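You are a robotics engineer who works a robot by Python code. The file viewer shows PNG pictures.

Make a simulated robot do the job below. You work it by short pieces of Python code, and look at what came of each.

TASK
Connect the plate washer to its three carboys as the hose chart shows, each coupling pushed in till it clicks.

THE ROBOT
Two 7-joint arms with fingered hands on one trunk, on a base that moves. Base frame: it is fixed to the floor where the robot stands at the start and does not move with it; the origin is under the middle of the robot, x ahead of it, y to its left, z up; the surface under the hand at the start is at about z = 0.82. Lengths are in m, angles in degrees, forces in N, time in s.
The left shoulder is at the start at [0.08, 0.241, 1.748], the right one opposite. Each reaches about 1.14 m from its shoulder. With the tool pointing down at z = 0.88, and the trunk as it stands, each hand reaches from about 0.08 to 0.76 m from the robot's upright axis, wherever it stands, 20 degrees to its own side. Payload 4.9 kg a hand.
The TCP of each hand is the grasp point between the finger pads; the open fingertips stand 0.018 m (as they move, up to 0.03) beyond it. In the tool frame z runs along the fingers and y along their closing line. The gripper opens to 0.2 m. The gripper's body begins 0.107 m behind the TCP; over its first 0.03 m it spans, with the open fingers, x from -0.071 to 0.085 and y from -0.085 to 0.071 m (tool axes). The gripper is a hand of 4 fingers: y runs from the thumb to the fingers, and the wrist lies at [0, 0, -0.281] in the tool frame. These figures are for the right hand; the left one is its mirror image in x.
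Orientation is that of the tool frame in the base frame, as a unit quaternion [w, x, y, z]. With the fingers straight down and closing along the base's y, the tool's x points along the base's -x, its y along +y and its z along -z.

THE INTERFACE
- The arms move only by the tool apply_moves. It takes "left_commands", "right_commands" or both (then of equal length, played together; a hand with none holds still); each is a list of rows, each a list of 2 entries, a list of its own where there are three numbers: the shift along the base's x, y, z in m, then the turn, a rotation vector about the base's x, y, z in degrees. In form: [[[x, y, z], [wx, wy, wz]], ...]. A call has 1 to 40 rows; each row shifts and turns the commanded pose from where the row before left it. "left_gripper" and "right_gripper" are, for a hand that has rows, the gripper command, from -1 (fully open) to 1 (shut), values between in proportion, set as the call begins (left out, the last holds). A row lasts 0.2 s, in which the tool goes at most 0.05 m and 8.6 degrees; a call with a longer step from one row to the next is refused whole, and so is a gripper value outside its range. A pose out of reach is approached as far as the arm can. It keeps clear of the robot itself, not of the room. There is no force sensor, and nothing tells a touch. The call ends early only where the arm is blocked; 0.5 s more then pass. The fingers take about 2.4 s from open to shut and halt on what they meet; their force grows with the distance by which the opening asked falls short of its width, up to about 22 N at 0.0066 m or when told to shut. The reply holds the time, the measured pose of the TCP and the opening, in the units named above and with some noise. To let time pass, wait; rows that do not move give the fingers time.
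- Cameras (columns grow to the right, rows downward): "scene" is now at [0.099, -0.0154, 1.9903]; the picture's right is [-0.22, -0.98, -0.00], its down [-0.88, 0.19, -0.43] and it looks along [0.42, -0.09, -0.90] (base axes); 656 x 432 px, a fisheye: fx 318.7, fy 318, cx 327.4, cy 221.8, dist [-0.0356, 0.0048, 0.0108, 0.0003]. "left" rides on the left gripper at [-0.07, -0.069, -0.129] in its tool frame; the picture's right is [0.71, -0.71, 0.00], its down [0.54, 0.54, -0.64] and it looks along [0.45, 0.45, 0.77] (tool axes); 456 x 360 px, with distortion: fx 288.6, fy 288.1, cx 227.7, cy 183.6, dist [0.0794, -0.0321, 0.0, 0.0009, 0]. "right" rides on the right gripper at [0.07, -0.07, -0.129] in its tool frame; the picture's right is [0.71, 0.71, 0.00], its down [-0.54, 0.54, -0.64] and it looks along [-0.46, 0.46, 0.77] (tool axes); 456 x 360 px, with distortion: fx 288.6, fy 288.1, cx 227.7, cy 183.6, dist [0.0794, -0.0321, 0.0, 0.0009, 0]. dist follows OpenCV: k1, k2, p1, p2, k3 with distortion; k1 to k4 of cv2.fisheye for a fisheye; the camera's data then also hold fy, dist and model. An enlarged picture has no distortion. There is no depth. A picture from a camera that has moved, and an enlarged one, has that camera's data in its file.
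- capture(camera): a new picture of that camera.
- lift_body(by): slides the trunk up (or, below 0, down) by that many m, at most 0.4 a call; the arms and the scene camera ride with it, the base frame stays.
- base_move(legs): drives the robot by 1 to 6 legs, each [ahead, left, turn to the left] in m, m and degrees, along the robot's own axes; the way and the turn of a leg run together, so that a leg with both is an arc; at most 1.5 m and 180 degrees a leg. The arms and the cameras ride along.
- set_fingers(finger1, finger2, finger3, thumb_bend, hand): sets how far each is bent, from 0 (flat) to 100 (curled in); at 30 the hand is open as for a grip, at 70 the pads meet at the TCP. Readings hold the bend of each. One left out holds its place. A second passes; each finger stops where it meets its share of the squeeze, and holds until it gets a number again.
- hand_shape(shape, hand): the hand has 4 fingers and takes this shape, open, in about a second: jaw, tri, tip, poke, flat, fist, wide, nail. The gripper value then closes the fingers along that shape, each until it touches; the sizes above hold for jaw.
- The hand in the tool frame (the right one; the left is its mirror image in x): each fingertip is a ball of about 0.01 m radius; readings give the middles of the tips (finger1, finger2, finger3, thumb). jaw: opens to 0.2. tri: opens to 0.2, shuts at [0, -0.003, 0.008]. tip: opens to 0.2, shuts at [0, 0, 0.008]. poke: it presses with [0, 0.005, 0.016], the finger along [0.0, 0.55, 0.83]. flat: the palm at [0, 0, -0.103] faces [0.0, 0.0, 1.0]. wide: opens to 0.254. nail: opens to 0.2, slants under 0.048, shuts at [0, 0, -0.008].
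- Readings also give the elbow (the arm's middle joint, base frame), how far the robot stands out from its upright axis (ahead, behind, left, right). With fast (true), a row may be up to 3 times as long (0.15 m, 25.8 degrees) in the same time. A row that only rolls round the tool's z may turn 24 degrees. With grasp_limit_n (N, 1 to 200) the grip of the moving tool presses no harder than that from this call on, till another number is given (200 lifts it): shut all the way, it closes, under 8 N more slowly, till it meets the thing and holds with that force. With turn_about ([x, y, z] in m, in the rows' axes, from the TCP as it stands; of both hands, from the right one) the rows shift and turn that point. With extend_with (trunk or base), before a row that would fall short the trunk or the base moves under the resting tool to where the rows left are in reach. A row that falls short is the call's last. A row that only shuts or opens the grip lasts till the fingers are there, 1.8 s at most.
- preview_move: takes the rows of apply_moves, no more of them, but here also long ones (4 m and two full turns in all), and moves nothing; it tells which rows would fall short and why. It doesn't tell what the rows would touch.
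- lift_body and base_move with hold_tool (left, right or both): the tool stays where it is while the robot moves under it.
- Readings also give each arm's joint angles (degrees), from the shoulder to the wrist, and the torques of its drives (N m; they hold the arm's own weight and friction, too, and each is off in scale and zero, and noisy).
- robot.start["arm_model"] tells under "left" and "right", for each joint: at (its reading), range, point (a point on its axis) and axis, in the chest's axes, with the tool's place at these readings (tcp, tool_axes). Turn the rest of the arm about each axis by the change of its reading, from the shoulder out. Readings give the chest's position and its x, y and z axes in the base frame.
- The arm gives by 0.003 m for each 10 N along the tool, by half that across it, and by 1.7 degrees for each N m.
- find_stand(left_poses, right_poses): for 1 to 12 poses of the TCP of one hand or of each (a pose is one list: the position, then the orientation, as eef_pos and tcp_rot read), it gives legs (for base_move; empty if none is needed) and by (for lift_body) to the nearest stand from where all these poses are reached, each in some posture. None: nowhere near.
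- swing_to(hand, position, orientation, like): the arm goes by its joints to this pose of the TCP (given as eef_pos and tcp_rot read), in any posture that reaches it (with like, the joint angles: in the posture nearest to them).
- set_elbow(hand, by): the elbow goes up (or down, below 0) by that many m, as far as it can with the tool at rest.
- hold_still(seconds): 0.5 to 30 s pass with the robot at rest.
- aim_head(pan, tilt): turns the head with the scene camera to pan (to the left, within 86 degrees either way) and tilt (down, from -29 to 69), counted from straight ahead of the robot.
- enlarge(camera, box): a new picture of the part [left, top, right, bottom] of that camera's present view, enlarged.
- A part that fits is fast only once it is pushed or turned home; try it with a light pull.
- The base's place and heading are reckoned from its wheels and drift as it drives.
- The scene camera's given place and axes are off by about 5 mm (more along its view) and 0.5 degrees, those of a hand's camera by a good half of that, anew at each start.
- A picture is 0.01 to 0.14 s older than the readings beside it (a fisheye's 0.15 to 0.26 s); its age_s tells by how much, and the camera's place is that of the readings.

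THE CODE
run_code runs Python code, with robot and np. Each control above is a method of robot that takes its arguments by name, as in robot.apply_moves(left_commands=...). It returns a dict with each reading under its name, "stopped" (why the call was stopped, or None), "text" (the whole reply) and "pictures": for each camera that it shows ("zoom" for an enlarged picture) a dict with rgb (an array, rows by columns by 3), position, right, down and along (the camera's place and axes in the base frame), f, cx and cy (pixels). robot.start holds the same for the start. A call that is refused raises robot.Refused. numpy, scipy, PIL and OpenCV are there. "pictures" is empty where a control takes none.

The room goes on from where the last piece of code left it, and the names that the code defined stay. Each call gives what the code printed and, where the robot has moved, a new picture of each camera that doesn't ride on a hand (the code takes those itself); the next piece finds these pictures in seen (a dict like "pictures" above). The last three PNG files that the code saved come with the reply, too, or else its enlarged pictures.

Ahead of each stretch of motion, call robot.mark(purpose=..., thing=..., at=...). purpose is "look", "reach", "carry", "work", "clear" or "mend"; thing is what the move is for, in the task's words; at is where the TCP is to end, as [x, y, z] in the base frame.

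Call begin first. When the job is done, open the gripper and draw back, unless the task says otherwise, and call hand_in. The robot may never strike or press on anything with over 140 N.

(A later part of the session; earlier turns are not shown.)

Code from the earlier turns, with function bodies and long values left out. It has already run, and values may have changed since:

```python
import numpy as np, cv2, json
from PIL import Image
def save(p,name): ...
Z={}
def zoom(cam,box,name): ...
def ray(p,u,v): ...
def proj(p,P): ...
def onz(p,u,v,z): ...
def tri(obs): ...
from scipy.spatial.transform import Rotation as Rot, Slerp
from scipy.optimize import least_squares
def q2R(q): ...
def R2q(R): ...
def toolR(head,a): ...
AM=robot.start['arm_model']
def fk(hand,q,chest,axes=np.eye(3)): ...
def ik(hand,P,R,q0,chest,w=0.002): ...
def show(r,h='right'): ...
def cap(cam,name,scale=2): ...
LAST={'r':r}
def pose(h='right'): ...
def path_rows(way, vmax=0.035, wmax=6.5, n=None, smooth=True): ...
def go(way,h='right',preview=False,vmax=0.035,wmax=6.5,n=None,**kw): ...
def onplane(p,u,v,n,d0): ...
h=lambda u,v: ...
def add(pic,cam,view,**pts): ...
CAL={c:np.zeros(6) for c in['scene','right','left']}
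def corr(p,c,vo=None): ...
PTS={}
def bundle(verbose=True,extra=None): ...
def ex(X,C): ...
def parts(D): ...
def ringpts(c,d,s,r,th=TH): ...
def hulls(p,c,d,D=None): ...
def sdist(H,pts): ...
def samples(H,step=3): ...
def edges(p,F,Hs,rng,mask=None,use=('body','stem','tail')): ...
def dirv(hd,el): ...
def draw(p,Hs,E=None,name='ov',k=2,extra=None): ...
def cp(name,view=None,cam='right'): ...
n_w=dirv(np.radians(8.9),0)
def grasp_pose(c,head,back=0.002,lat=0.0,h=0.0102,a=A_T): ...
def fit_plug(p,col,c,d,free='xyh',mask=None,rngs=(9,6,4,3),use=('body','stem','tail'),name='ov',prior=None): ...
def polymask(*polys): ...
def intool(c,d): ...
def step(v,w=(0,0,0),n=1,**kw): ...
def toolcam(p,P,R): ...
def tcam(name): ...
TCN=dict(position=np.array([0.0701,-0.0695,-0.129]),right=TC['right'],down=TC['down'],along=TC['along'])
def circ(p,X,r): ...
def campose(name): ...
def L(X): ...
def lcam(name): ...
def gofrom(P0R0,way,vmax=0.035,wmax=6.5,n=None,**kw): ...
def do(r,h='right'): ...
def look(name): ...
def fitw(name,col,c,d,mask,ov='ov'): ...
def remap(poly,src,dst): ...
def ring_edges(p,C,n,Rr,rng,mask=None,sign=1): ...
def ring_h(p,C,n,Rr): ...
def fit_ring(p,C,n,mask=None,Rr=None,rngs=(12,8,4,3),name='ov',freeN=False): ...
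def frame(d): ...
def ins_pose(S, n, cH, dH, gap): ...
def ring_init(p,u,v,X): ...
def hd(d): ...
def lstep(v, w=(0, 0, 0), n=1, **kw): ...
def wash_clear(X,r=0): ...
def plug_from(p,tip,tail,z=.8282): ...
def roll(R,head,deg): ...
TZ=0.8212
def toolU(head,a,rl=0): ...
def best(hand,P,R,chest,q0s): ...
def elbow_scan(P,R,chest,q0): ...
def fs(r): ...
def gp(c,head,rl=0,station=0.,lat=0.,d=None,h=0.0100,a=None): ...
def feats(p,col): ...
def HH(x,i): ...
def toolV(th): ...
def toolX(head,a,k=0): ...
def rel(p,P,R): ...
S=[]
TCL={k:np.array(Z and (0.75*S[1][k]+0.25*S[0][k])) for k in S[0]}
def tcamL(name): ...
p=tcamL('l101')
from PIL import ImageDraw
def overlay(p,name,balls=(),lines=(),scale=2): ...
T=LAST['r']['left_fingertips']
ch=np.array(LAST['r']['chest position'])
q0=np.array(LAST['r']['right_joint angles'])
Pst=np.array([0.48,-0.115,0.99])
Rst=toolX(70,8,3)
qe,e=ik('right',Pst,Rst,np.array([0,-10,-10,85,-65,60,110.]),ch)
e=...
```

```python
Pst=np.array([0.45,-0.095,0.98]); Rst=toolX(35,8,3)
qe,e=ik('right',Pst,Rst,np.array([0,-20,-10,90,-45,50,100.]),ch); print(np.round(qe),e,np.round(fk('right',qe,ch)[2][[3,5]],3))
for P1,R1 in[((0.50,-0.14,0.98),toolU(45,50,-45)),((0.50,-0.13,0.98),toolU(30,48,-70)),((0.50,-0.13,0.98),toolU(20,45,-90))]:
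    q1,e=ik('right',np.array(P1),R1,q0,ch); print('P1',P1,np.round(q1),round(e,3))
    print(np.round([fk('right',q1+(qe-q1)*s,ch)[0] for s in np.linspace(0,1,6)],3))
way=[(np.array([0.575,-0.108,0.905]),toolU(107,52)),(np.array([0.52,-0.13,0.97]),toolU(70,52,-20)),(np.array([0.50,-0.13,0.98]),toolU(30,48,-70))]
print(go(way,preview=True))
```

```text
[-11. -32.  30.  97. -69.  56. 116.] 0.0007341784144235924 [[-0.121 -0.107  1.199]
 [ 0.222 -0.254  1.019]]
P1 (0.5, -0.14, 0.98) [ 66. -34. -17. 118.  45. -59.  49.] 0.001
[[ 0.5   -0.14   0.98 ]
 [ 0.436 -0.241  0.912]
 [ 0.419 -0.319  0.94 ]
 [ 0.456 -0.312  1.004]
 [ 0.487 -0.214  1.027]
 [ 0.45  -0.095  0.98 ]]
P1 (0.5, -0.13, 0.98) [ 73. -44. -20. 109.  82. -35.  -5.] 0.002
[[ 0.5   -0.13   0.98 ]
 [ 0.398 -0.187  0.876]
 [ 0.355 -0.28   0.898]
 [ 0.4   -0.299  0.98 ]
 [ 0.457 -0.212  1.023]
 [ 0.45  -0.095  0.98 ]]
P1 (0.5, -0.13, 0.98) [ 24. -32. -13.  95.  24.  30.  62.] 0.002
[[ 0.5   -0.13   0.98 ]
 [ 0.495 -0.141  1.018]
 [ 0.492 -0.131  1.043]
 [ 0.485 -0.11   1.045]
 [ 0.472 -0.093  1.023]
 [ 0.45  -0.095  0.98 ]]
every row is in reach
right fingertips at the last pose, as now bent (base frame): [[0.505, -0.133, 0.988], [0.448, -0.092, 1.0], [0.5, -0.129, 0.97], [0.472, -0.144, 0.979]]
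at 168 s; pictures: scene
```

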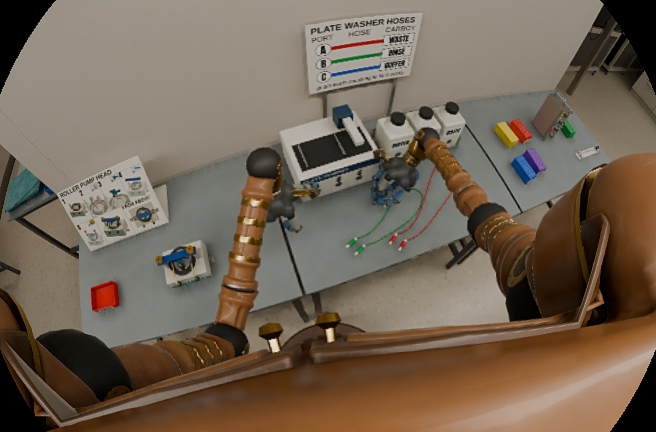

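```python
def toolW(head,a,ph): return toolR(head,a)@Rot.from_rotvec([0,0,np.radians(ph)]).as_matrix()
print(np.abs(toolW(113,52,90)-toolU(113,52)).max())
way=[(np.array([0.575,-0.108,0.905]),toolW(107,52,90)),(np.array([0.52,-0.13,0.96]),toolW(65,52,70)),(np.array([0.48,-0.14,0.99]),toolW(15,45,30))]
q=q0
for P1,R1 in way:
    q,e=ik('right',P1,R1,q,ch); print(np.round(q),round(e,3),np.round(fk('right',q,ch)[2][[3,5]],2).tolist())
print(np.round([fk('right',q+(qe-q)*s,ch)[0] for s in np.linspace(0,1,6)],3))
print(go(way,preview=True))
```

```text
0.0
[ 62.  29. -66.  69.  62. -96.  70.] 0.001 [[0.22, -0.23, 1.22], [0.63, -0.27, 1.13]]
[  79.   -3.  -44.  102.   37. -104.   68.] 0.001 [[0.11, -0.05, 1.15], [0.45, -0.29, 1.18]]
[ 77. -31. -25. 123.  30. -80.  47.] 0.001 [[0.05, 0.15, 1.19], [0.29, -0.19, 1.19]]
[[ 0.48  -0.14   0.99 ]
 [ 0.428 -0.243  0.917]
 [ 0.414 -0.328  0.936]
 [ 0.457 -0.327  0.998]
 [ 0.494 -0.224  1.023]
 [ 0.45  -0.095  0.98 ]]
every row is in reach
right fingertips at the last pose, as now bent (base frame): [[0.49, -0.142, 0.993], [0.439, -0.131, 1.042], [0.475, -0.138, 0.982], [0.462, -0.165, 0.997]]
at 168 s; pictures: scene
```

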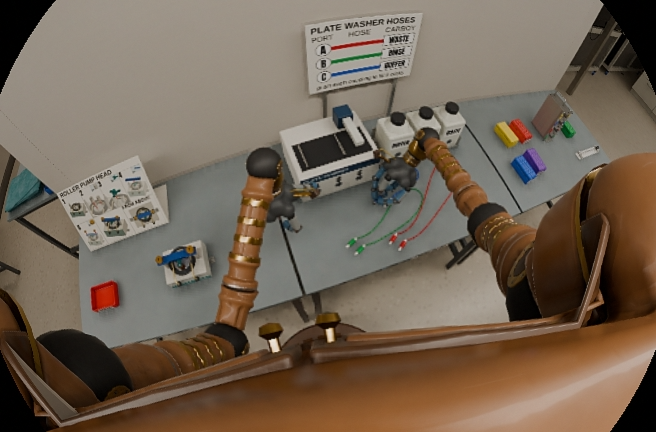

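```python
robot.mark(purpose='clear',thing='blue hose coupling',at=[0.45,-0.095,0.98])
way=[(np.array([0.575,-0.108,0.905]),toolW(107,52,90)),(np.array([0.53,-0.135,0.96]),toolW(65,42,65)),(np.array([0.50,-0.19,0.99]),toolW(12,22,10))]
print(go(way,preview=True)[:200])
r=go(way,vmax=0.04,wmax=7.3,right_gripper=0.4)
print(r['right_shape'],r['right_elbow'])
ch=np.array(r['chest position']); q=np.array(r['right_joint angles'])
print(np.round([fk('right',q+(qe-q)*s,ch)[0] for s in np.linspace(0,1,6)],3))
```

```text
every row is in reach
right fingertips at the last pose, as now bent (base frame): [[0.507, -0.189, 0.997], [0.438, -0.181, 1.017], [0.498, -0.19, 0.98], [0.482, -0.216, 0.994]]
t 171.9 stopped None pos [0.5017, -0.1897, 0.9899] rot [-0.107, 0.829, 0.012, 0.549] bend [75.0, 75.0, 75.0, 81.0] open 0.0
 tips [[0.0349, -0.0001, -0.039], [0.0, 0.0338, -0.04], [-0.0338, 0.0003, -0.0395], [-0.0001, -0.0005, 0.0081]]
 q [89.6, -28.3, -21.6, 109.4, 58.9, -79.1, 6.8] tau [-0.11, -1.48, -4.48, 13.67, 1.87, -0.03, 0.19] chest [0.0029, 0.196, 1.5992]
poke [0.0935, 0.1312, 1.1835]
[[ 0.499 -0.187  0.994]
 [ 0.422 -0.249  0.864]
 [ 0.369 -0.341  0.862]
 [ 0.411 -0.365  0.948]
 [ 0.477 -0.255  1.011]
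 [ 0.449 -0.092  0.982]]
at 172 s; pictures: scene
```

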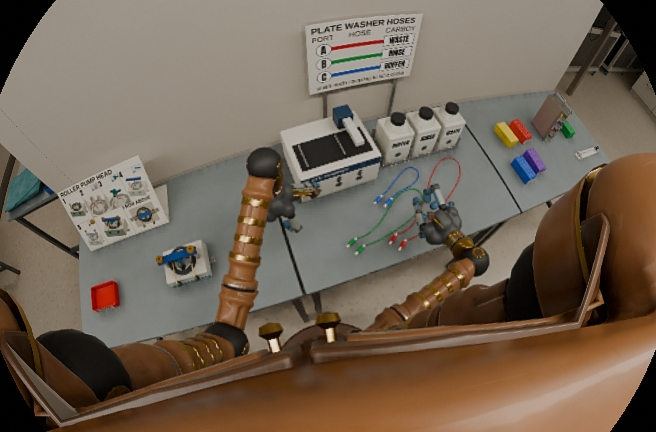

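```python
for Ps,Rs in[(np.array([0.47,-0.11,1.0]),toolX(30,8,3)),(np.array([0.50,-0.13,1.0]),toolX(15,8,3))]:
  for q1 in(-30,-10,10,30,50,70):
    lo,hi=np.array(AM['right']['range']).T
    def f(x):
        p,r_,_=fk('right',x,ch); return np.r_[(p-Ps)*100,Rot.from_matrix(r_@Rs.T).as_rotvec()*30,(x[0]-q1)*.1]
    s=least_squares(f,np.array([q1,-25,10,97,-69,56,116.]),bounds=(lo+2,hi-2)); x=s.x
    T=np.array([fk('right',q+(x-q)*t,ch)[0] for t in np.linspace(0,1,21)])
    print(np.round(x),round(s.cost,3),'elbow',np.round(fk('right',x,ch)[2][3],2),'min z %.3f dev %.3f'%(T[:,2].min(),np.linalg.norm(T-np.linspace(T[0],T[-1],21),axis=1).max()))
```

```text
[-30. -39.  34. 100. -51.  38. 108.] 0.0 elbow [-0.13 -0.19  1.23] min z 0.831 dev 0.232
[-10. -32.  30. 100. -70.  51. 119.] 0.0 elbow [-0.12 -0.1   1.2 ] min z 0.851 dev 0.263
[ 10. -27.  23. 100. -81.  62. 122.] 0.0 elbow [-0.09 -0.03  1.18] min z 0.867 dev 0.297
[ 30. -24.  13. 100. -89.  72. 123.] 0.0 elbow [-0.05  0.02  1.18] min z 0.879 dev 0.325
[ 50. -23.   2. 100. -95.  81. 123.] 0.0 elbow [-0.01  0.06  1.17] min z 0.889 dev 0.348
[  70.  -24.   -9.  100. -102.   89.  122.] 0.0 elbow [0.04 0.09 1.17] min z 0.895 dev 0.368
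[-30. -40.  28. 103. -28.  20.  88.] 0.0 elbow [-0.14 -0.19  1.23] min z 0.833 dev 0.206
[-10. -34.  24. 103. -61.  30. 112.] 0.0 elbow [-0.13 -0.1   1.21] min z 0.844 dev 0.233
[ 10. -30.  17. 103. -76.  42. 120.] 0.0 elbow [-0.11 -0.02  1.19] min z 0.859 dev 0.261
[ 30. -28.   8. 103. -85.  52. 122.] 0.0 elbow [-0.07  0.04  1.18] min z 0.872 dev 0.287
[ 50. -27.  -2. 103. -92.  62. 123.] 0.0 elbow [-0.03  0.09  1.18] min z 0.880 dev 0.313
[ 70. -29. -11. 103. -99.  72. 122.] 0.0 elbow [0.02 0.13 1.19] min z 0.888 dev 0.337
at 172 s; pictures: none, as the robot has not moved
```

```python
Ps,Rs=np.array([0.47,-0.11,1.0]),toolX(30,8,3)
robot.mark(purpose='reach',thing='blue hose coupling',at=Ps.tolist())
try:
    r=robot.swing_to(hand='right',position=Ps.tolist(),orientation=R2q(Rs),like=[-20,-35,32,100,-62,45,115]); LAST['r']=r; show(r); print(r['right_elbow'])
except robot.Refused as e: print('refused',e)
```

```text
t 180.3 stopped None pos [0.4699, -0.1108, 1.0008] rot [0.085, 0.599, 0.459, 0.651] bend [75.0, 75.0, 75.0, 81.0] open 0.0
 tips [[0.0349, -0.0001, -0.039], [0.0, 0.0338, -0.04], [-0.0338, 0.0003, -0.0395], [-0.0001, -0.0005, 0.0081]]
 q [-22.3, -36.8, 32.5, 100.8, -59.2, 42.5, 113.6] tau [-0.18, -6.21, 3.82, 12.59, 1.32, 0.85, 0.16] chest [0.0007, 0.1947, 1.5993]
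[-0.1327, -0.1545, 1.221]
at 180 s; pictures: scene
```

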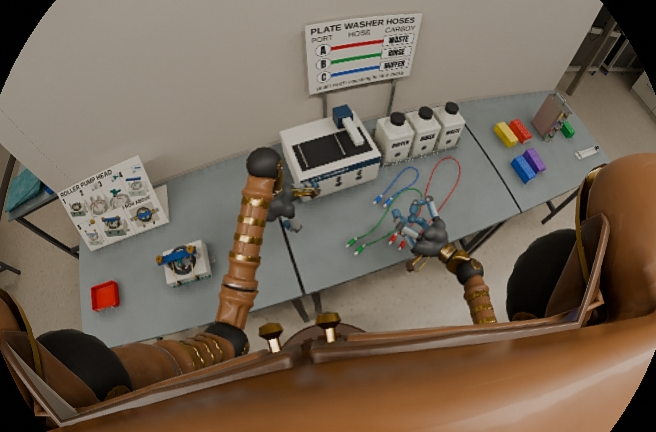

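```python
robot.mark(purpose='reach',thing='blue hose coupling',at=[0.53,-0.005,0.99])
r=robot.base_move(legs=[[0,-0.245,0]]); LAST['r']=r; show(r,'left'); print(r['robot x, y, heading'],r['right_eef_pos'])
cap('left','l102'); cap('right','r102')
p=cap('scene','s102'); print(proj(p,[[0.61,-0.127,0.83],[0.45,0,0.83],[0.78,-0.48,0.87]]))
```

```text
t 182.8 stopped None pos [0.5328, -0.0049, 0.9888] rot [-0.002, 0.455, 0.891, -0.001] bend [0.0, 70.0, 0.0, 59.0] open 0.0287
 tips [[-0.1469, -0.0002, -0.0134], [-0.0008, 0.0235, -0.0076], [0.1461, -0.0002, -0.0128], [0.0001, -0.0237, -0.0076]]
 q [-16.7, 6.6, -7.5, 104.8, 1.0, -111.5, 60.4] tau [1.57, 18.44, 2.06, 11.41, 0.0, 0.18, 0.12] chest [0.0036, -0.0511, 1.5983]
[0.001, -0.0473, -0.3] [0.4726, -0.3555, 0.9989]
[[313.6752 213.8402]
 [286.1305 262.6591]
 [393.7809 154.1843]]
at 183 s; pictures: scene, l102.png, r102.png, s102.png
```

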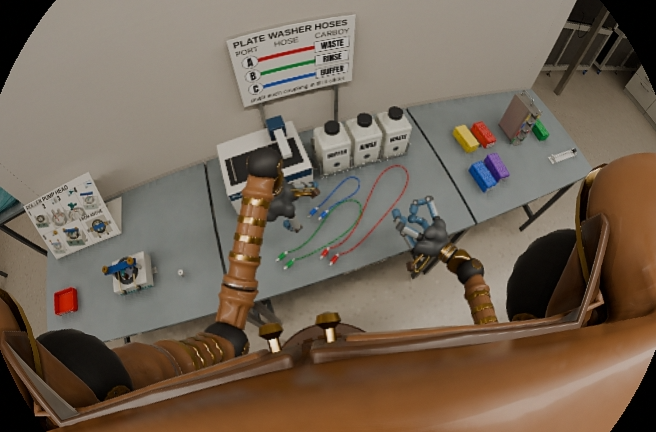

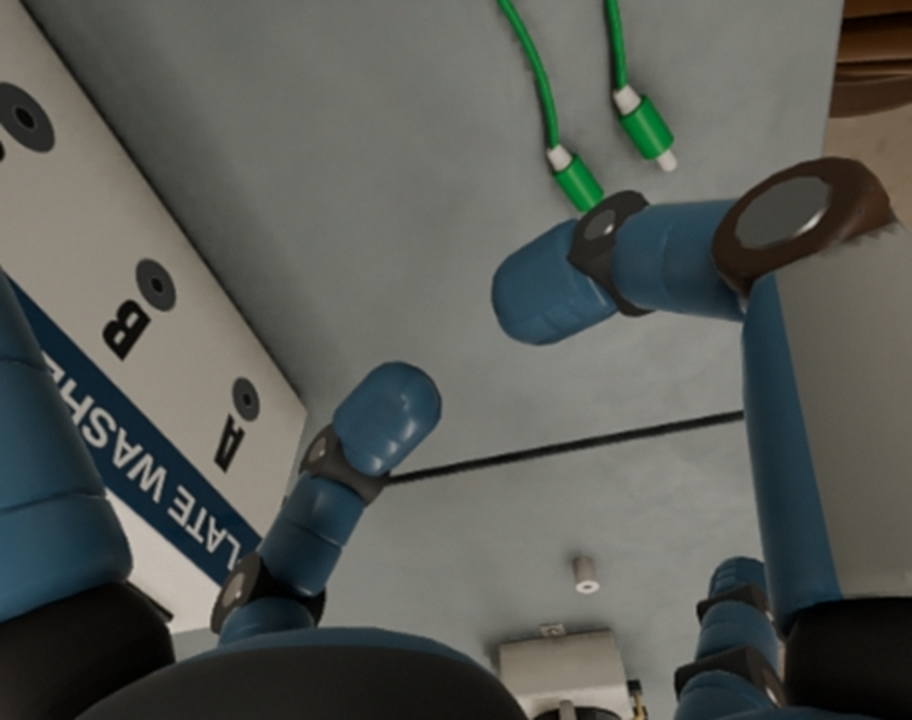

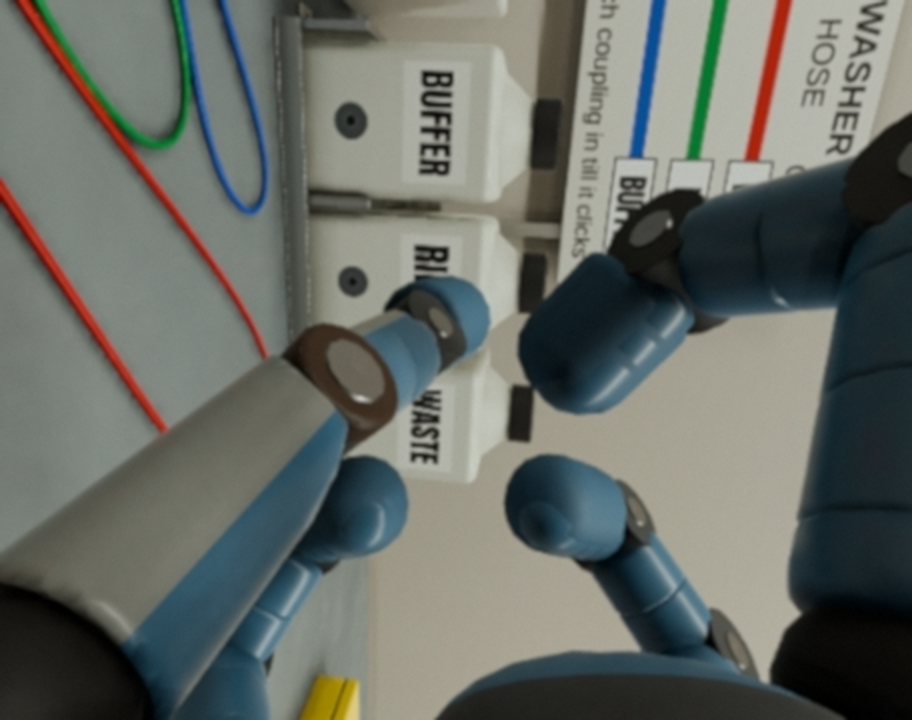

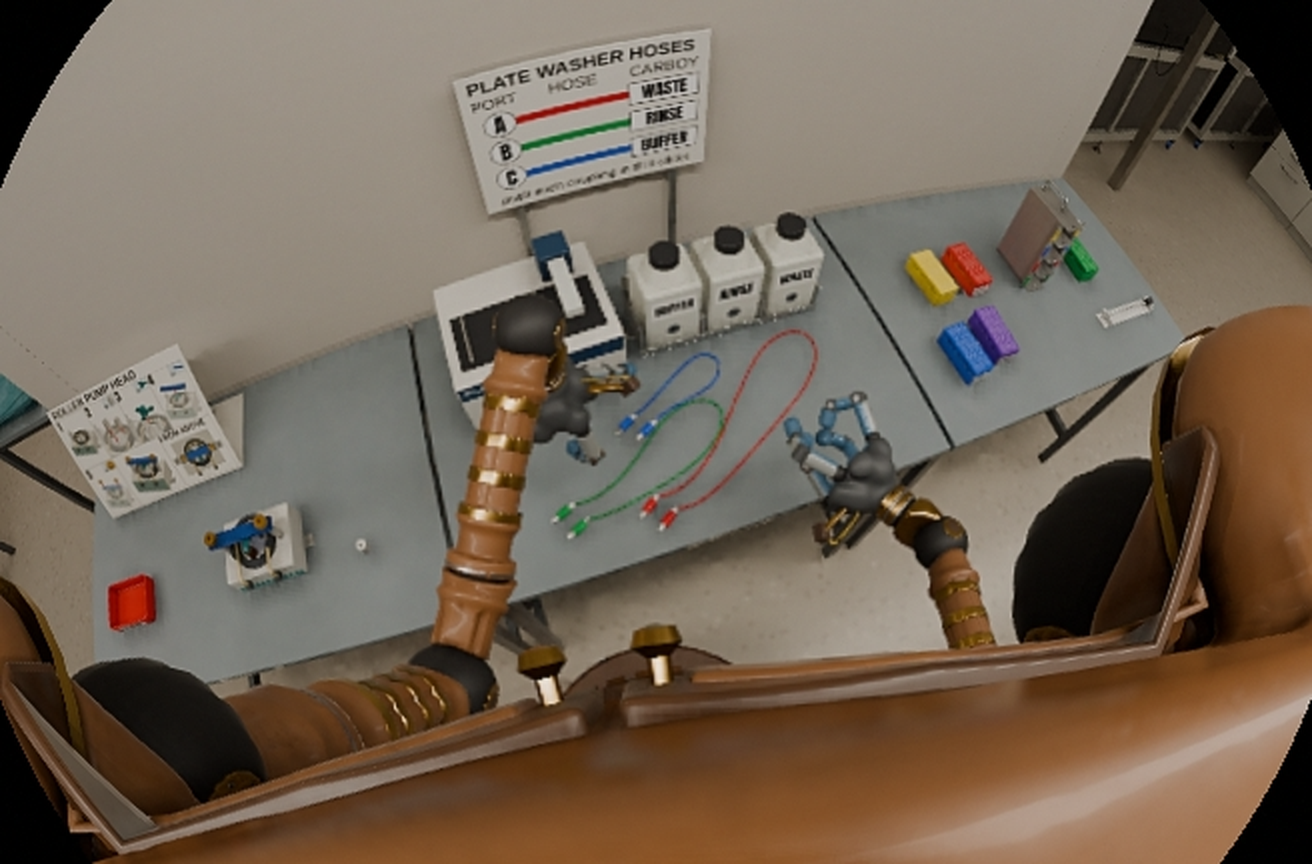

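```python
zoom('scene',[300,170,365,235],'z105')
zoom('left',[0,30,150,220],'z106')
zoom('right',[130,20,230,170],'z107')
for n in['z105','z106','z107']: print(n,Z[n]['rgb'].shape,Z[n]['f'])
```

```text
z105 (656, 656, 3) 2447.2
z106 (360, 456, 3) 556.0
z107 (360, 456, 3) 706.6
at 183 s; pictures: z105.png, z106.png, z107.png
```

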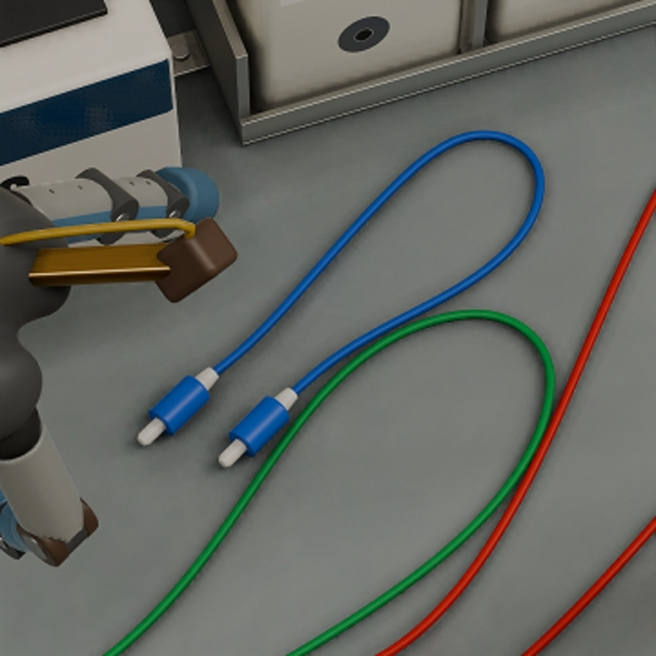

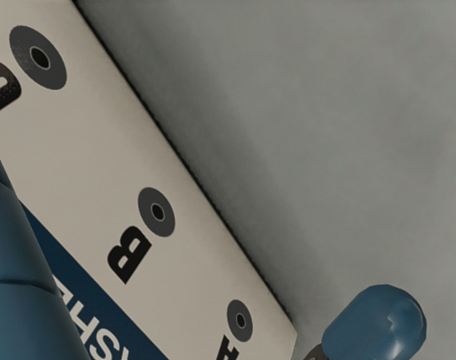

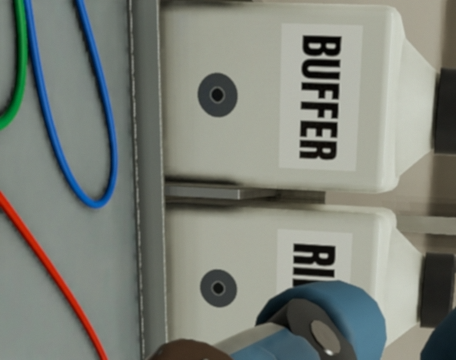

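```python
ps=cp('z105',cam='scene')
b1=fit_plug(ps,'blue',*plug_from(ps,(143,439),(215,372)),name='ov1')
b2=fit_plug(ps,'blue',*plug_from(ps,(224,461),(296,392)),name='ov2')
print('rel',(b2[0]-b1[0])@frame(b1[1]))
print('green hose',[np.round((onz(ps,u,v,TZ+.0025)-b1[0])@frame(b1[1]),3) for u,v in[(216,541),(262,477),(300,425),(340,378)]])
print('blue hose1',[np.round((onz(ps,u,v,TZ+.0025)-b1[0])@frame(b1[1]),3) for u,v in[(265,326),(330,255),(400,181),(487,135)]])
print('blue hose2',[np.round((onz(ps,u,v,TZ+.0025)-b1[0])@frame(b1[1]),3) for u,v in[(340,356),(400,322),(480,275),(538,190)]])
pl=cp('z106',cam='left'); pr=cp('z107',cam='right')
for nm,uv in dict(C=(39,57),B=(157,212),A=(240,321)).items():
    print(nm,onz(pl,*uv,0.8745)); fit_ring(pl,ring_init(pl,*uv,PTS[nm]),n_w,name=None,rngs=(6,4,3))
print('BUF',tri([(ps,364,34),(pr,217.5,94.5)]), onz(ps,364,34,.8745), 'RIN',onz(pr,218,288,.8745))
```

```text
fit [ 0.621  -0.1132  0.8282] head 125.7 el 0.0 med 0.25 n 79
fit [ 0.6023 -0.1476  0.8282] head 126.5 el 0.0 med 0.25 n 78
rel [-0.017   0.0353  0.    ]
green hose [array([ 0.038,  0.059, -0.004]), array([-0.   ,  0.053, -0.004]), array([-0.032,  0.048, -0.004]), array([-0.063,  0.045, -0.004])]
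blue hose1 [array([-0.06 , -0.   , -0.004]), array([-0.11 , -0.003, -0.004]), array([-0.164, -0.006, -0.004]), array([-0.213,  0.008, -0.004])]
blue hose2 [array([-0.072,  0.037, -0.004]), array([-0.105,  0.046, -0.004]), array([-0.15 ,  0.058, -0.004]), array([-0.206,  0.048, -0.004])]
C [ 0.6962 -0.0551  0.8745]
ring [ 0.6965 -0.0548  0.8744] dhead 0.00 med 0.11 n 94 range 0.3064
B [0.6838 0.0245 0.8745]
ring [0.6846 0.025  0.8734] dhead 0.00 med 0.01 n 68 range 0.3232
A [0.6714 0.104  0.8745]
ring [0.6723 0.1049 0.8728] dhead 0.00 med 0.00 n 54 range 0.3574
BUF (array([ 0.778 , -0.2347,  0.869 ]), [0.0026, 0.0026]) [ 0.7756 -0.2361  0.8745] RIN [ 0.7707 -0.3549  0.8745]
at 183 s; pictures: ov1.png, ov2.png
```

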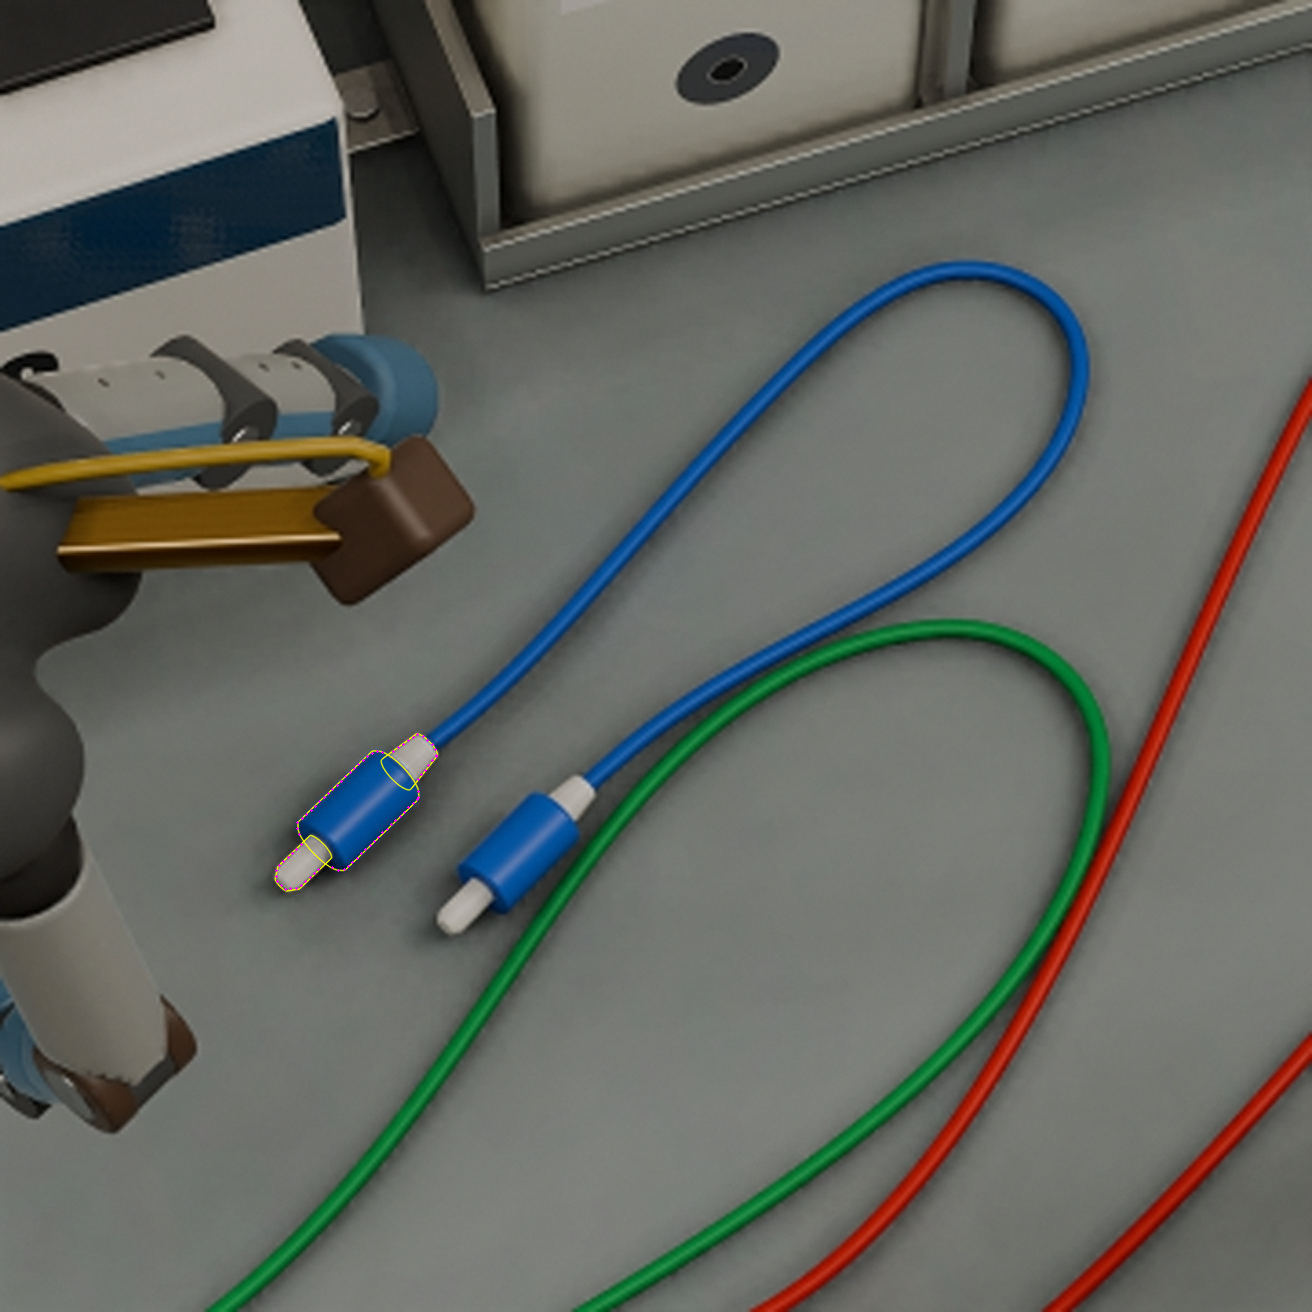

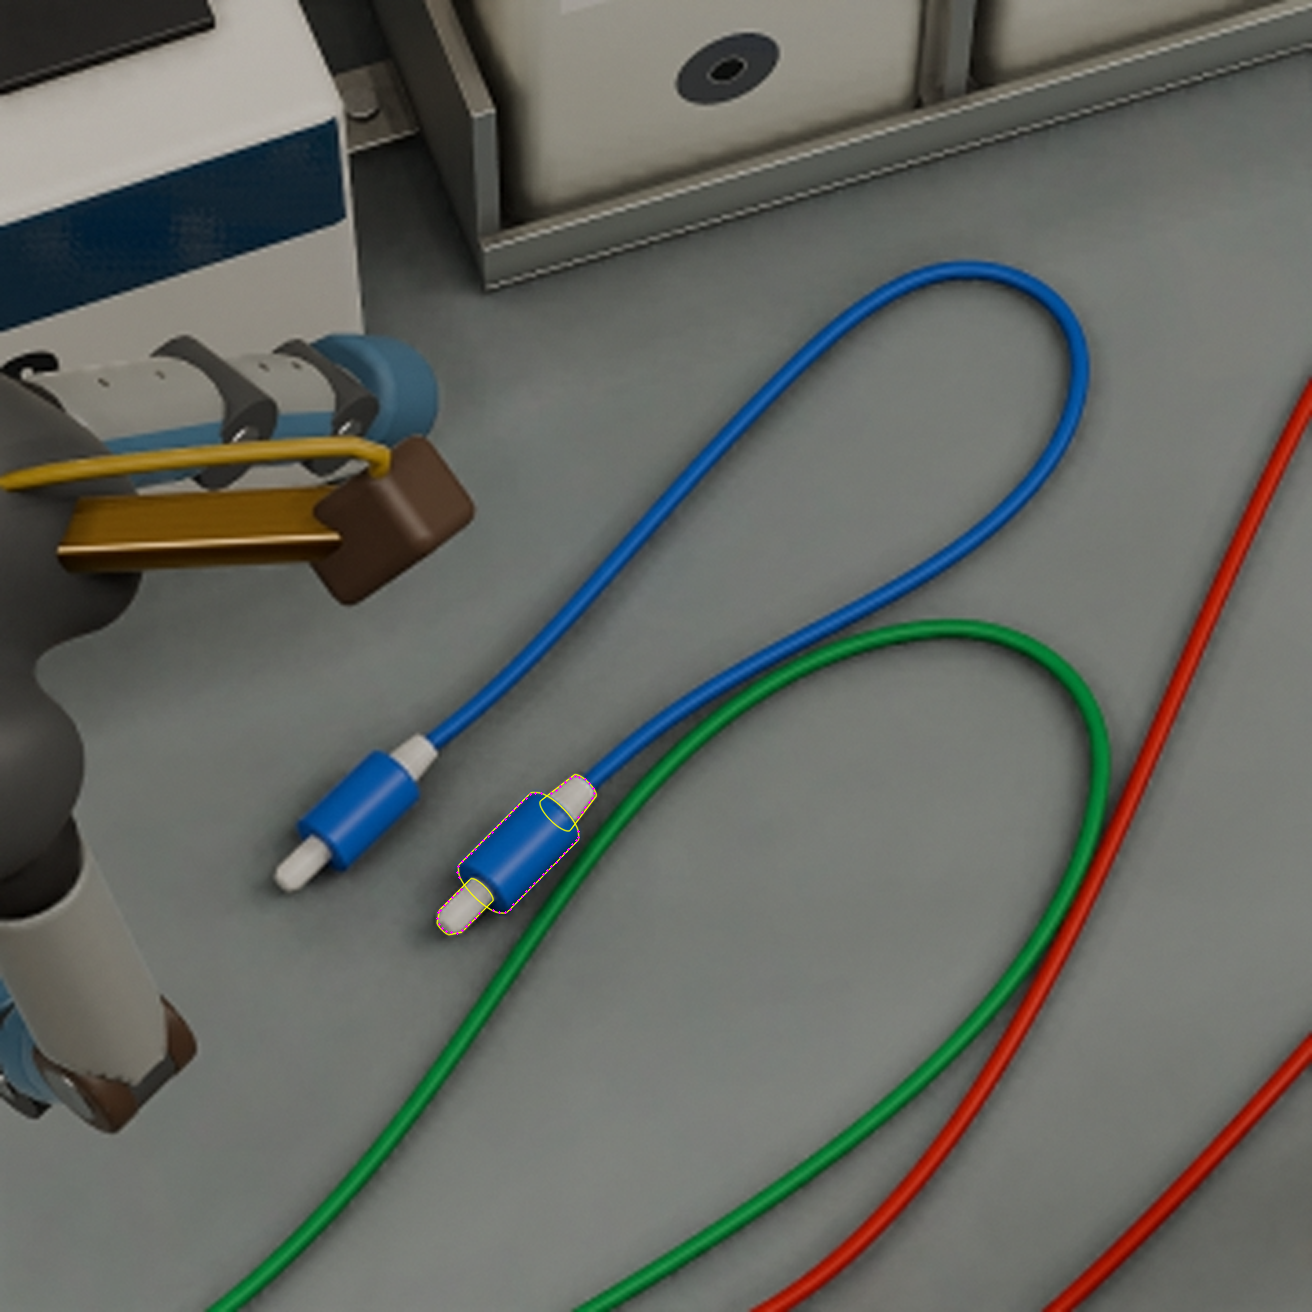

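```python
def toolN(th,beta=0): # left nail pose, plug heading th, rear finger lowered by beta
    R=toolV(th); return Rot.from_rotvec(frame(dirv(np.radians(th),0))[:,1]*np.radians(-beta)).as_matrix()@R
F1=np.array([-0.1465,0,-0.0134])
def rearat(X,th,beta=14):
    R=toolN(th,beta); return np.array(X)-R@F1,R
Fb=frame(b1[1]); th=hd(b1[1])
def at(c,F,s,l,z): X=c+F@[s,l,0]; X[2]=TZ+z; return X
w1=rearat(at(b1[0],Fb,-0.021,0.0158,0.04),th); w2=rearat(at(b1[0],Fb,-0.021,0.0158,0.0125),th); w3=rearat(at(b1[0],Fb,-0.019,0.054,0.0125),th)
print(w1[0],w2[0],w3[0]); print(go([w1,w2,w3],'left',preview=True))
def multi(h,P0,segs):
    rows=[]; cur=P0
    for way,v,w in segs: rows+=path_rows([cur]+way,v,w); cur=way[-1]
    return rows
def runL(rows,**kw):
    r=robot.apply_moves(left_commands=rows,**kw); LAST['r']=r; show(r,'left'); return r
robot.mark(purpose='work',thing='blue hose coupling (nudge its twin aside)',at=w3[0].tolist())
rows=multi('left',pose('left'),[([w1],0.03,5),([w2],0.008,5),([w3],0.008,5)]); print(len(rows))
r=runL(rows)
zoom('scene',[290,175,355,240],'z108')
```

```text
[ 0.5355 -0.0214  0.8836] [ 0.5355 -0.0214  0.8561] [ 0.5034 -0.0421  0.8561]
every row is in reach
left fingertips at the last pose, as now bent (base frame): [[0.587, -0.159, 0.834], [0.524, -0.029, 0.864], [0.422, 0.071, 0.904], [0.485, -0.057, 0.864]]
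19
t 186.8 stopped None pos [0.5032, -0.0401, 0.8568] rot [-0.107, 0.454, 0.883, 0.057] bend [0.0, 70.0, 0.0, 59.0] open 0.0287
 tips [[-0.1469, -0.0002, -0.0134], [-0.0008, 0.0235, -0.0076], [0.1461, -0.0002, -0.0128], [0.0001, -0.0237, -0.0076]]
 q [-22.8, 11.6, -11.4, 79.1, -2.7, -103.4, 69.1] tau [0.78, 22.03, 1.72, 10.33, -0.13, -0.3, 0.09] chest [0.0036, -0.0492, 1.5993]
at 187 s; pictures: scene, z108.png
```

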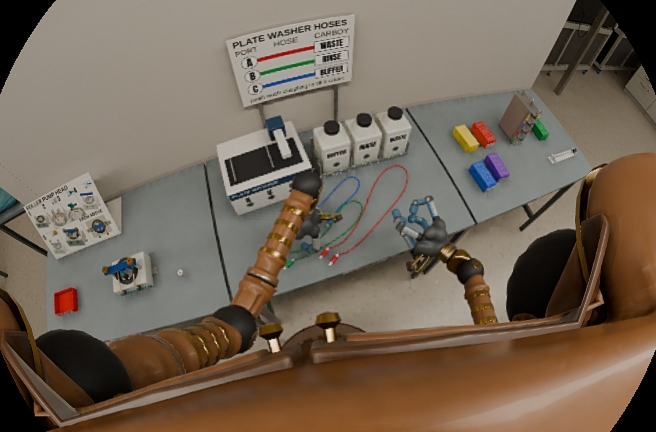

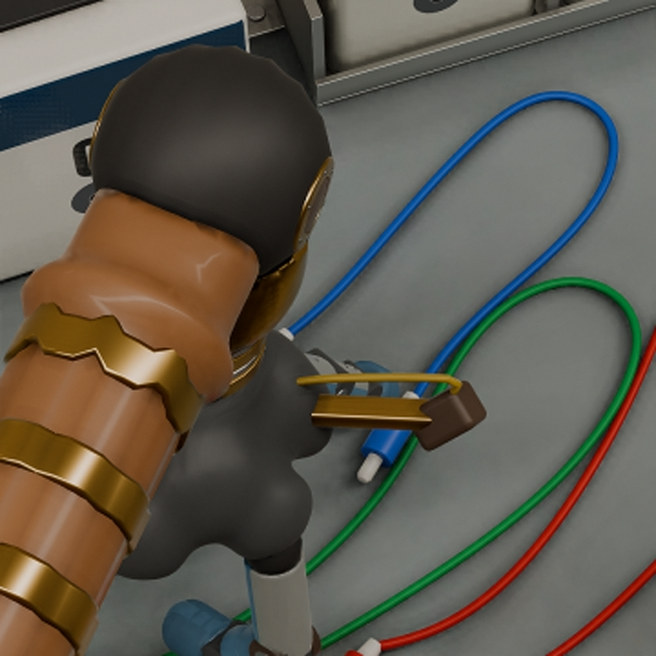

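```python
ps=cp('z108',cam='scene')
print('b2 tip, tail rel',[np.round((onz(ps,u,v,.8282)-b1[0])@Fb,3) for u,v in[(364,478),(414,394)]],'b1 tail',np.round((onz(ps,292,334,.8282)-b1[0])@Fb,3))
P0,R0=pose('left')
hov=at(b1[0],Fb,0.008,0.002,0.030)
way=[(P0+Fb@[-0.01,-0.008,0.02],toolN(th,8)),(at(b1[0],Fb,0.05,0.012,0.045),toolN(th,0)),(hov,toolN(th,0))]
print(go(way,'left',preview=True))
robot.mark(purpose='reach',thing='blue hose coupling',at=hov.tolist())
r=go(way,'left',vmax=0.025,wmax=5)
cap('left','l103'); zoom('left',[140,90,340,260],'z109')
```

```text
b2 tip, tail rel [array([0.01 , 0.076, 0.   ]), array([-0.037,  0.064,  0.   ])] b1 tail [-0.023  0.     0.   ]
every row is in reach
left fingertips at the last pose, as now bent (base frame): [[0.7, -0.228, 0.864], [0.634, -0.095, 0.859], [0.529, 0.009, 0.864], [0.595, -0.124, 0.859]]
t 189.1 stopped None pos [0.6146, -0.1091, 0.8525] rot [-0.003, 0.454, 0.891, 0.0] bend [0.0, 70.0, 0.0, 59.0] open 0.0287
 tips [[-0.1469, -0.0002, -0.0134], [-0.0008, 0.0235, -0.0076], [0.1461, -0.0002, -0.0128], [0.0001, -0.0237, -0.0076]]
 q [-23.3, 21.6, -9.5, 65.5, 3.5, -87.1, 68.0] tau [1.54, 27.85, 2.57, 11.32, 0.03, 0.33, 0.16] chest [0.0045, -0.0494, 1.5983]
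at 189 s; pictures: scene, l103.png, z109.png
```

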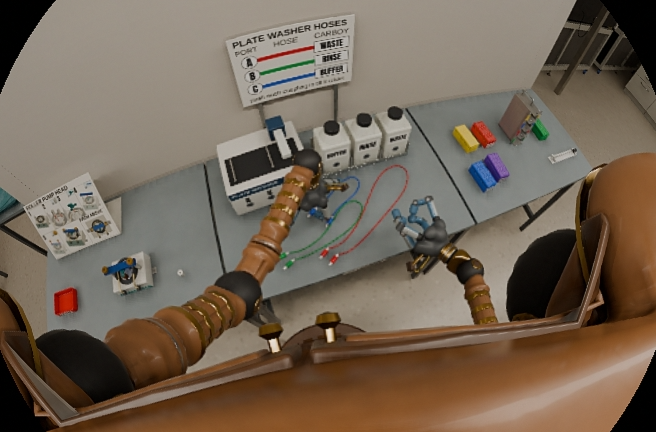

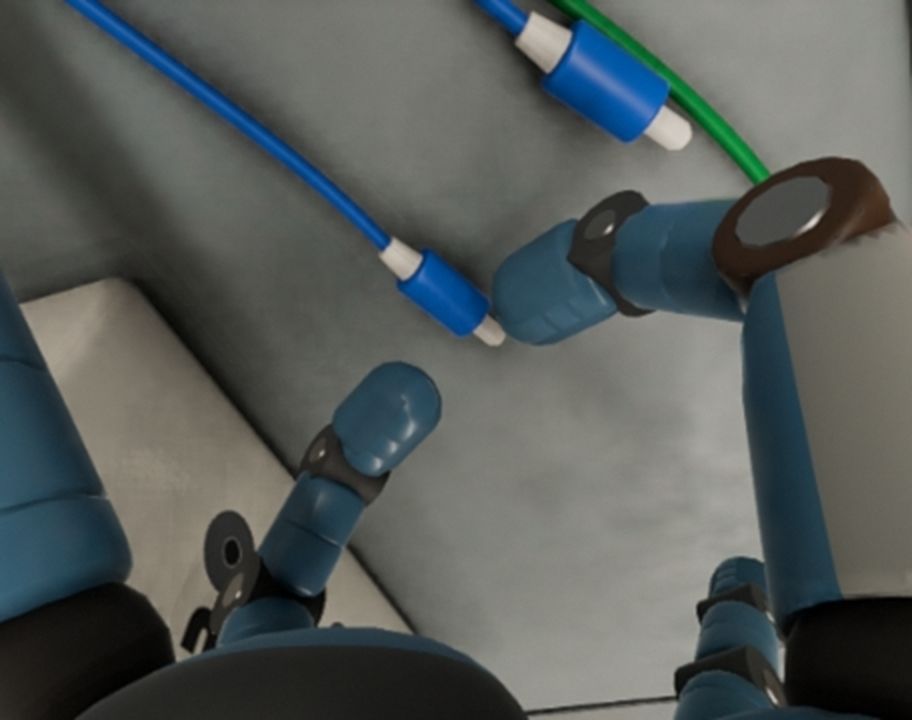

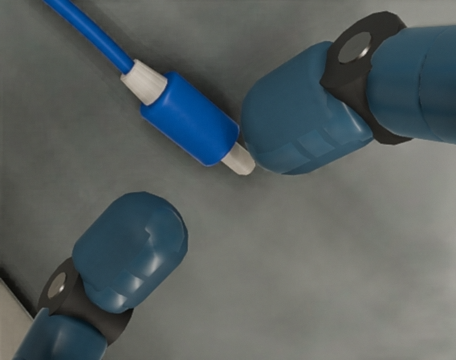

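```python
NL=np.diag([1.,-1,-1])
def ncam(name):
    q=tcamL(name)
    for k in('position','right','down','along'): q[k]=NL@q[k]
    return q
zoom('left',[180,105,270,185],'z110'); zoom('left',[235,0,385,100],'z111')
for nm,tip,tail in[('z109',(246,168),(129,68))]:
    p=ncam(nm); c,d=fit_plug(p,'blue',*plug_from(p,tip,tail,-0.024),free='xyzh',name=None)
p=ncam('z110'); c,d=fit_plug(p,'blue',c,d,free='xyzh',name='ov1',rngs=(10,6,4,3))
c_,d_=fit_plug(p,'blue',np.r_[c[:2],-0.0235],d,free='xyh',name=None,rngs=(10,6,4,3))
p=ncam('l103'); c2,d2=plug_from(p,h(686,140),h(523,27),-0.024); p=ncam('z111'); c2,d2=fit_plug(p,'blue',c2,d2,free='xyzh',name='ov2',rngs=(14,8,4,3))
```

```text
fit [-0.0043 -0.0033 -0.0237] head 0.9 el 0.0 med 0.22 n 120
fit [-0.0046 -0.0028 -0.0227] head 0.8 el 0.0 med 0.23 n 252
fit [-0.0043 -0.0032 -0.0235] head 0.8 el 0.0 med 0.50 n 258
fit [-0.019   0.0661 -0.0218] head 14.8 el 0.0 med 0.26 n 240
at 189 s; pictures: z111.png, ov1.png, ov2.png
```

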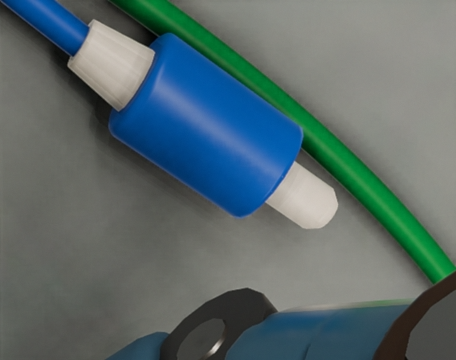

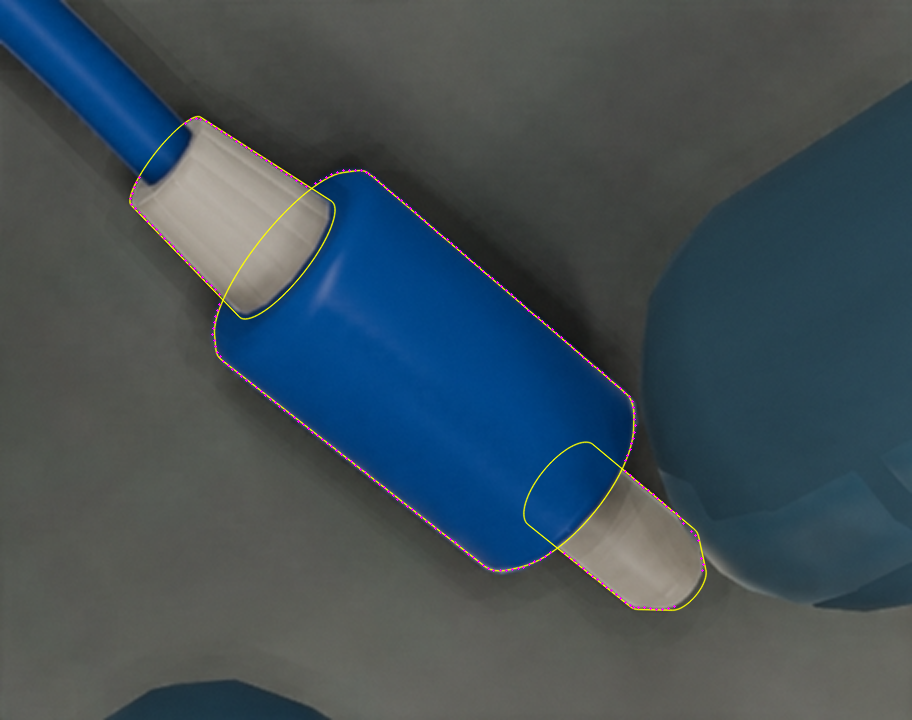

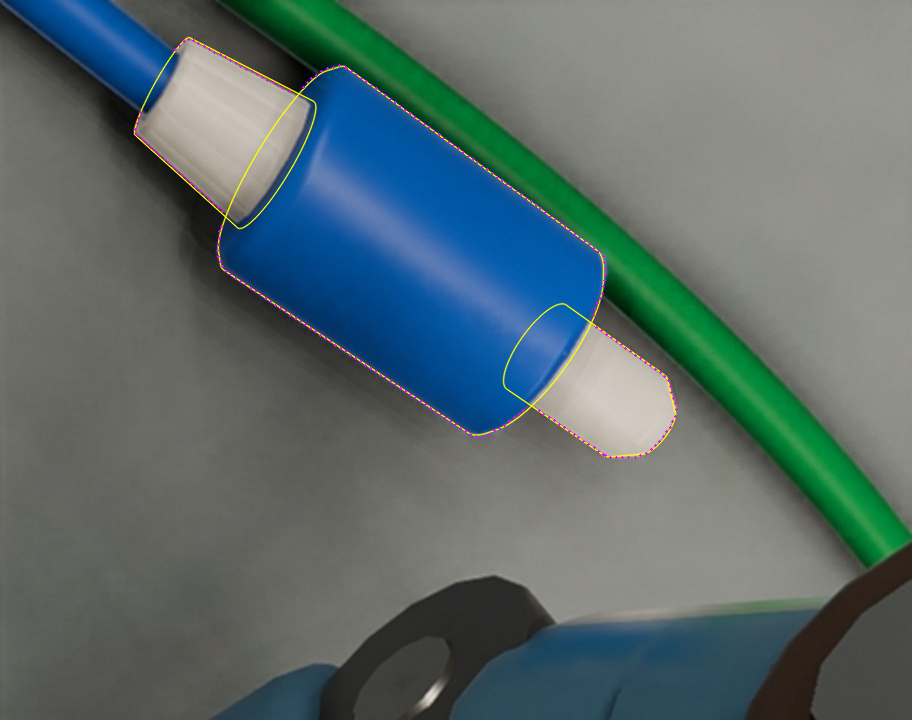

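```python
def nstep(v,w=(0,0,0),prof=(1,),**kw):
    P,R=pose('left'); f=R[:,0].copy(); f[2]=0; W=frame(f); pr=np.array(prof,float)/np.sum(prof)
    return [[(W@np.array(v,float)*k).tolist(),(W@np.array(w,float)*k).tolist()] for k in pr]
P0,R0=pose('left')
robot.mark(purpose='reach',thing='blue hose coupling',at=(P0+Fb@[0.0045,-0.003,-0.028]).tolist())
rows=nstep([0.0045,-0.003,-0.012],[0,0,0.8],(1,2))+nstep([0,0,-0.016],prof=(3,2,1))
r=runL(rows)
zoom('left',[170,110,300,240],'z112')
p=ncam('z112'); c,d=fit_plug(p,'blue',[-0.009,0,0.005],dirv(0,0),free='xyzh',name='ov1',rngs=(10,6,4,3))
```

```text
t 190.7 stopped None pos [0.6149, -0.1031, 0.8227] rot [-0.005, 0.45, 0.893, 0.0] bend [0.0, 70.0, 0.0, 59.0] open 0.0287
 tips [[-0.1469, -0.0002, -0.0134], [-0.0008, 0.0235, -0.0076], [0.1461, -0.0002, -0.0128], [0.0001, -0.0237, -0.0076]]
 q [-23.3, 22.2, -9.3, 60.5, 3.6, -82.8, 68.0] tau [1.09, 27.14, 2.18, 11.03, 0.02, 0.24, 0.22] chest [0.0045, -0.0494, 1.5983]
fit [-0.0084  0.0008  0.0057] head 0.3 el 0.0 med 0.26 n 183
at 191 s; pictures: scene, z112.png, ov1.png
```

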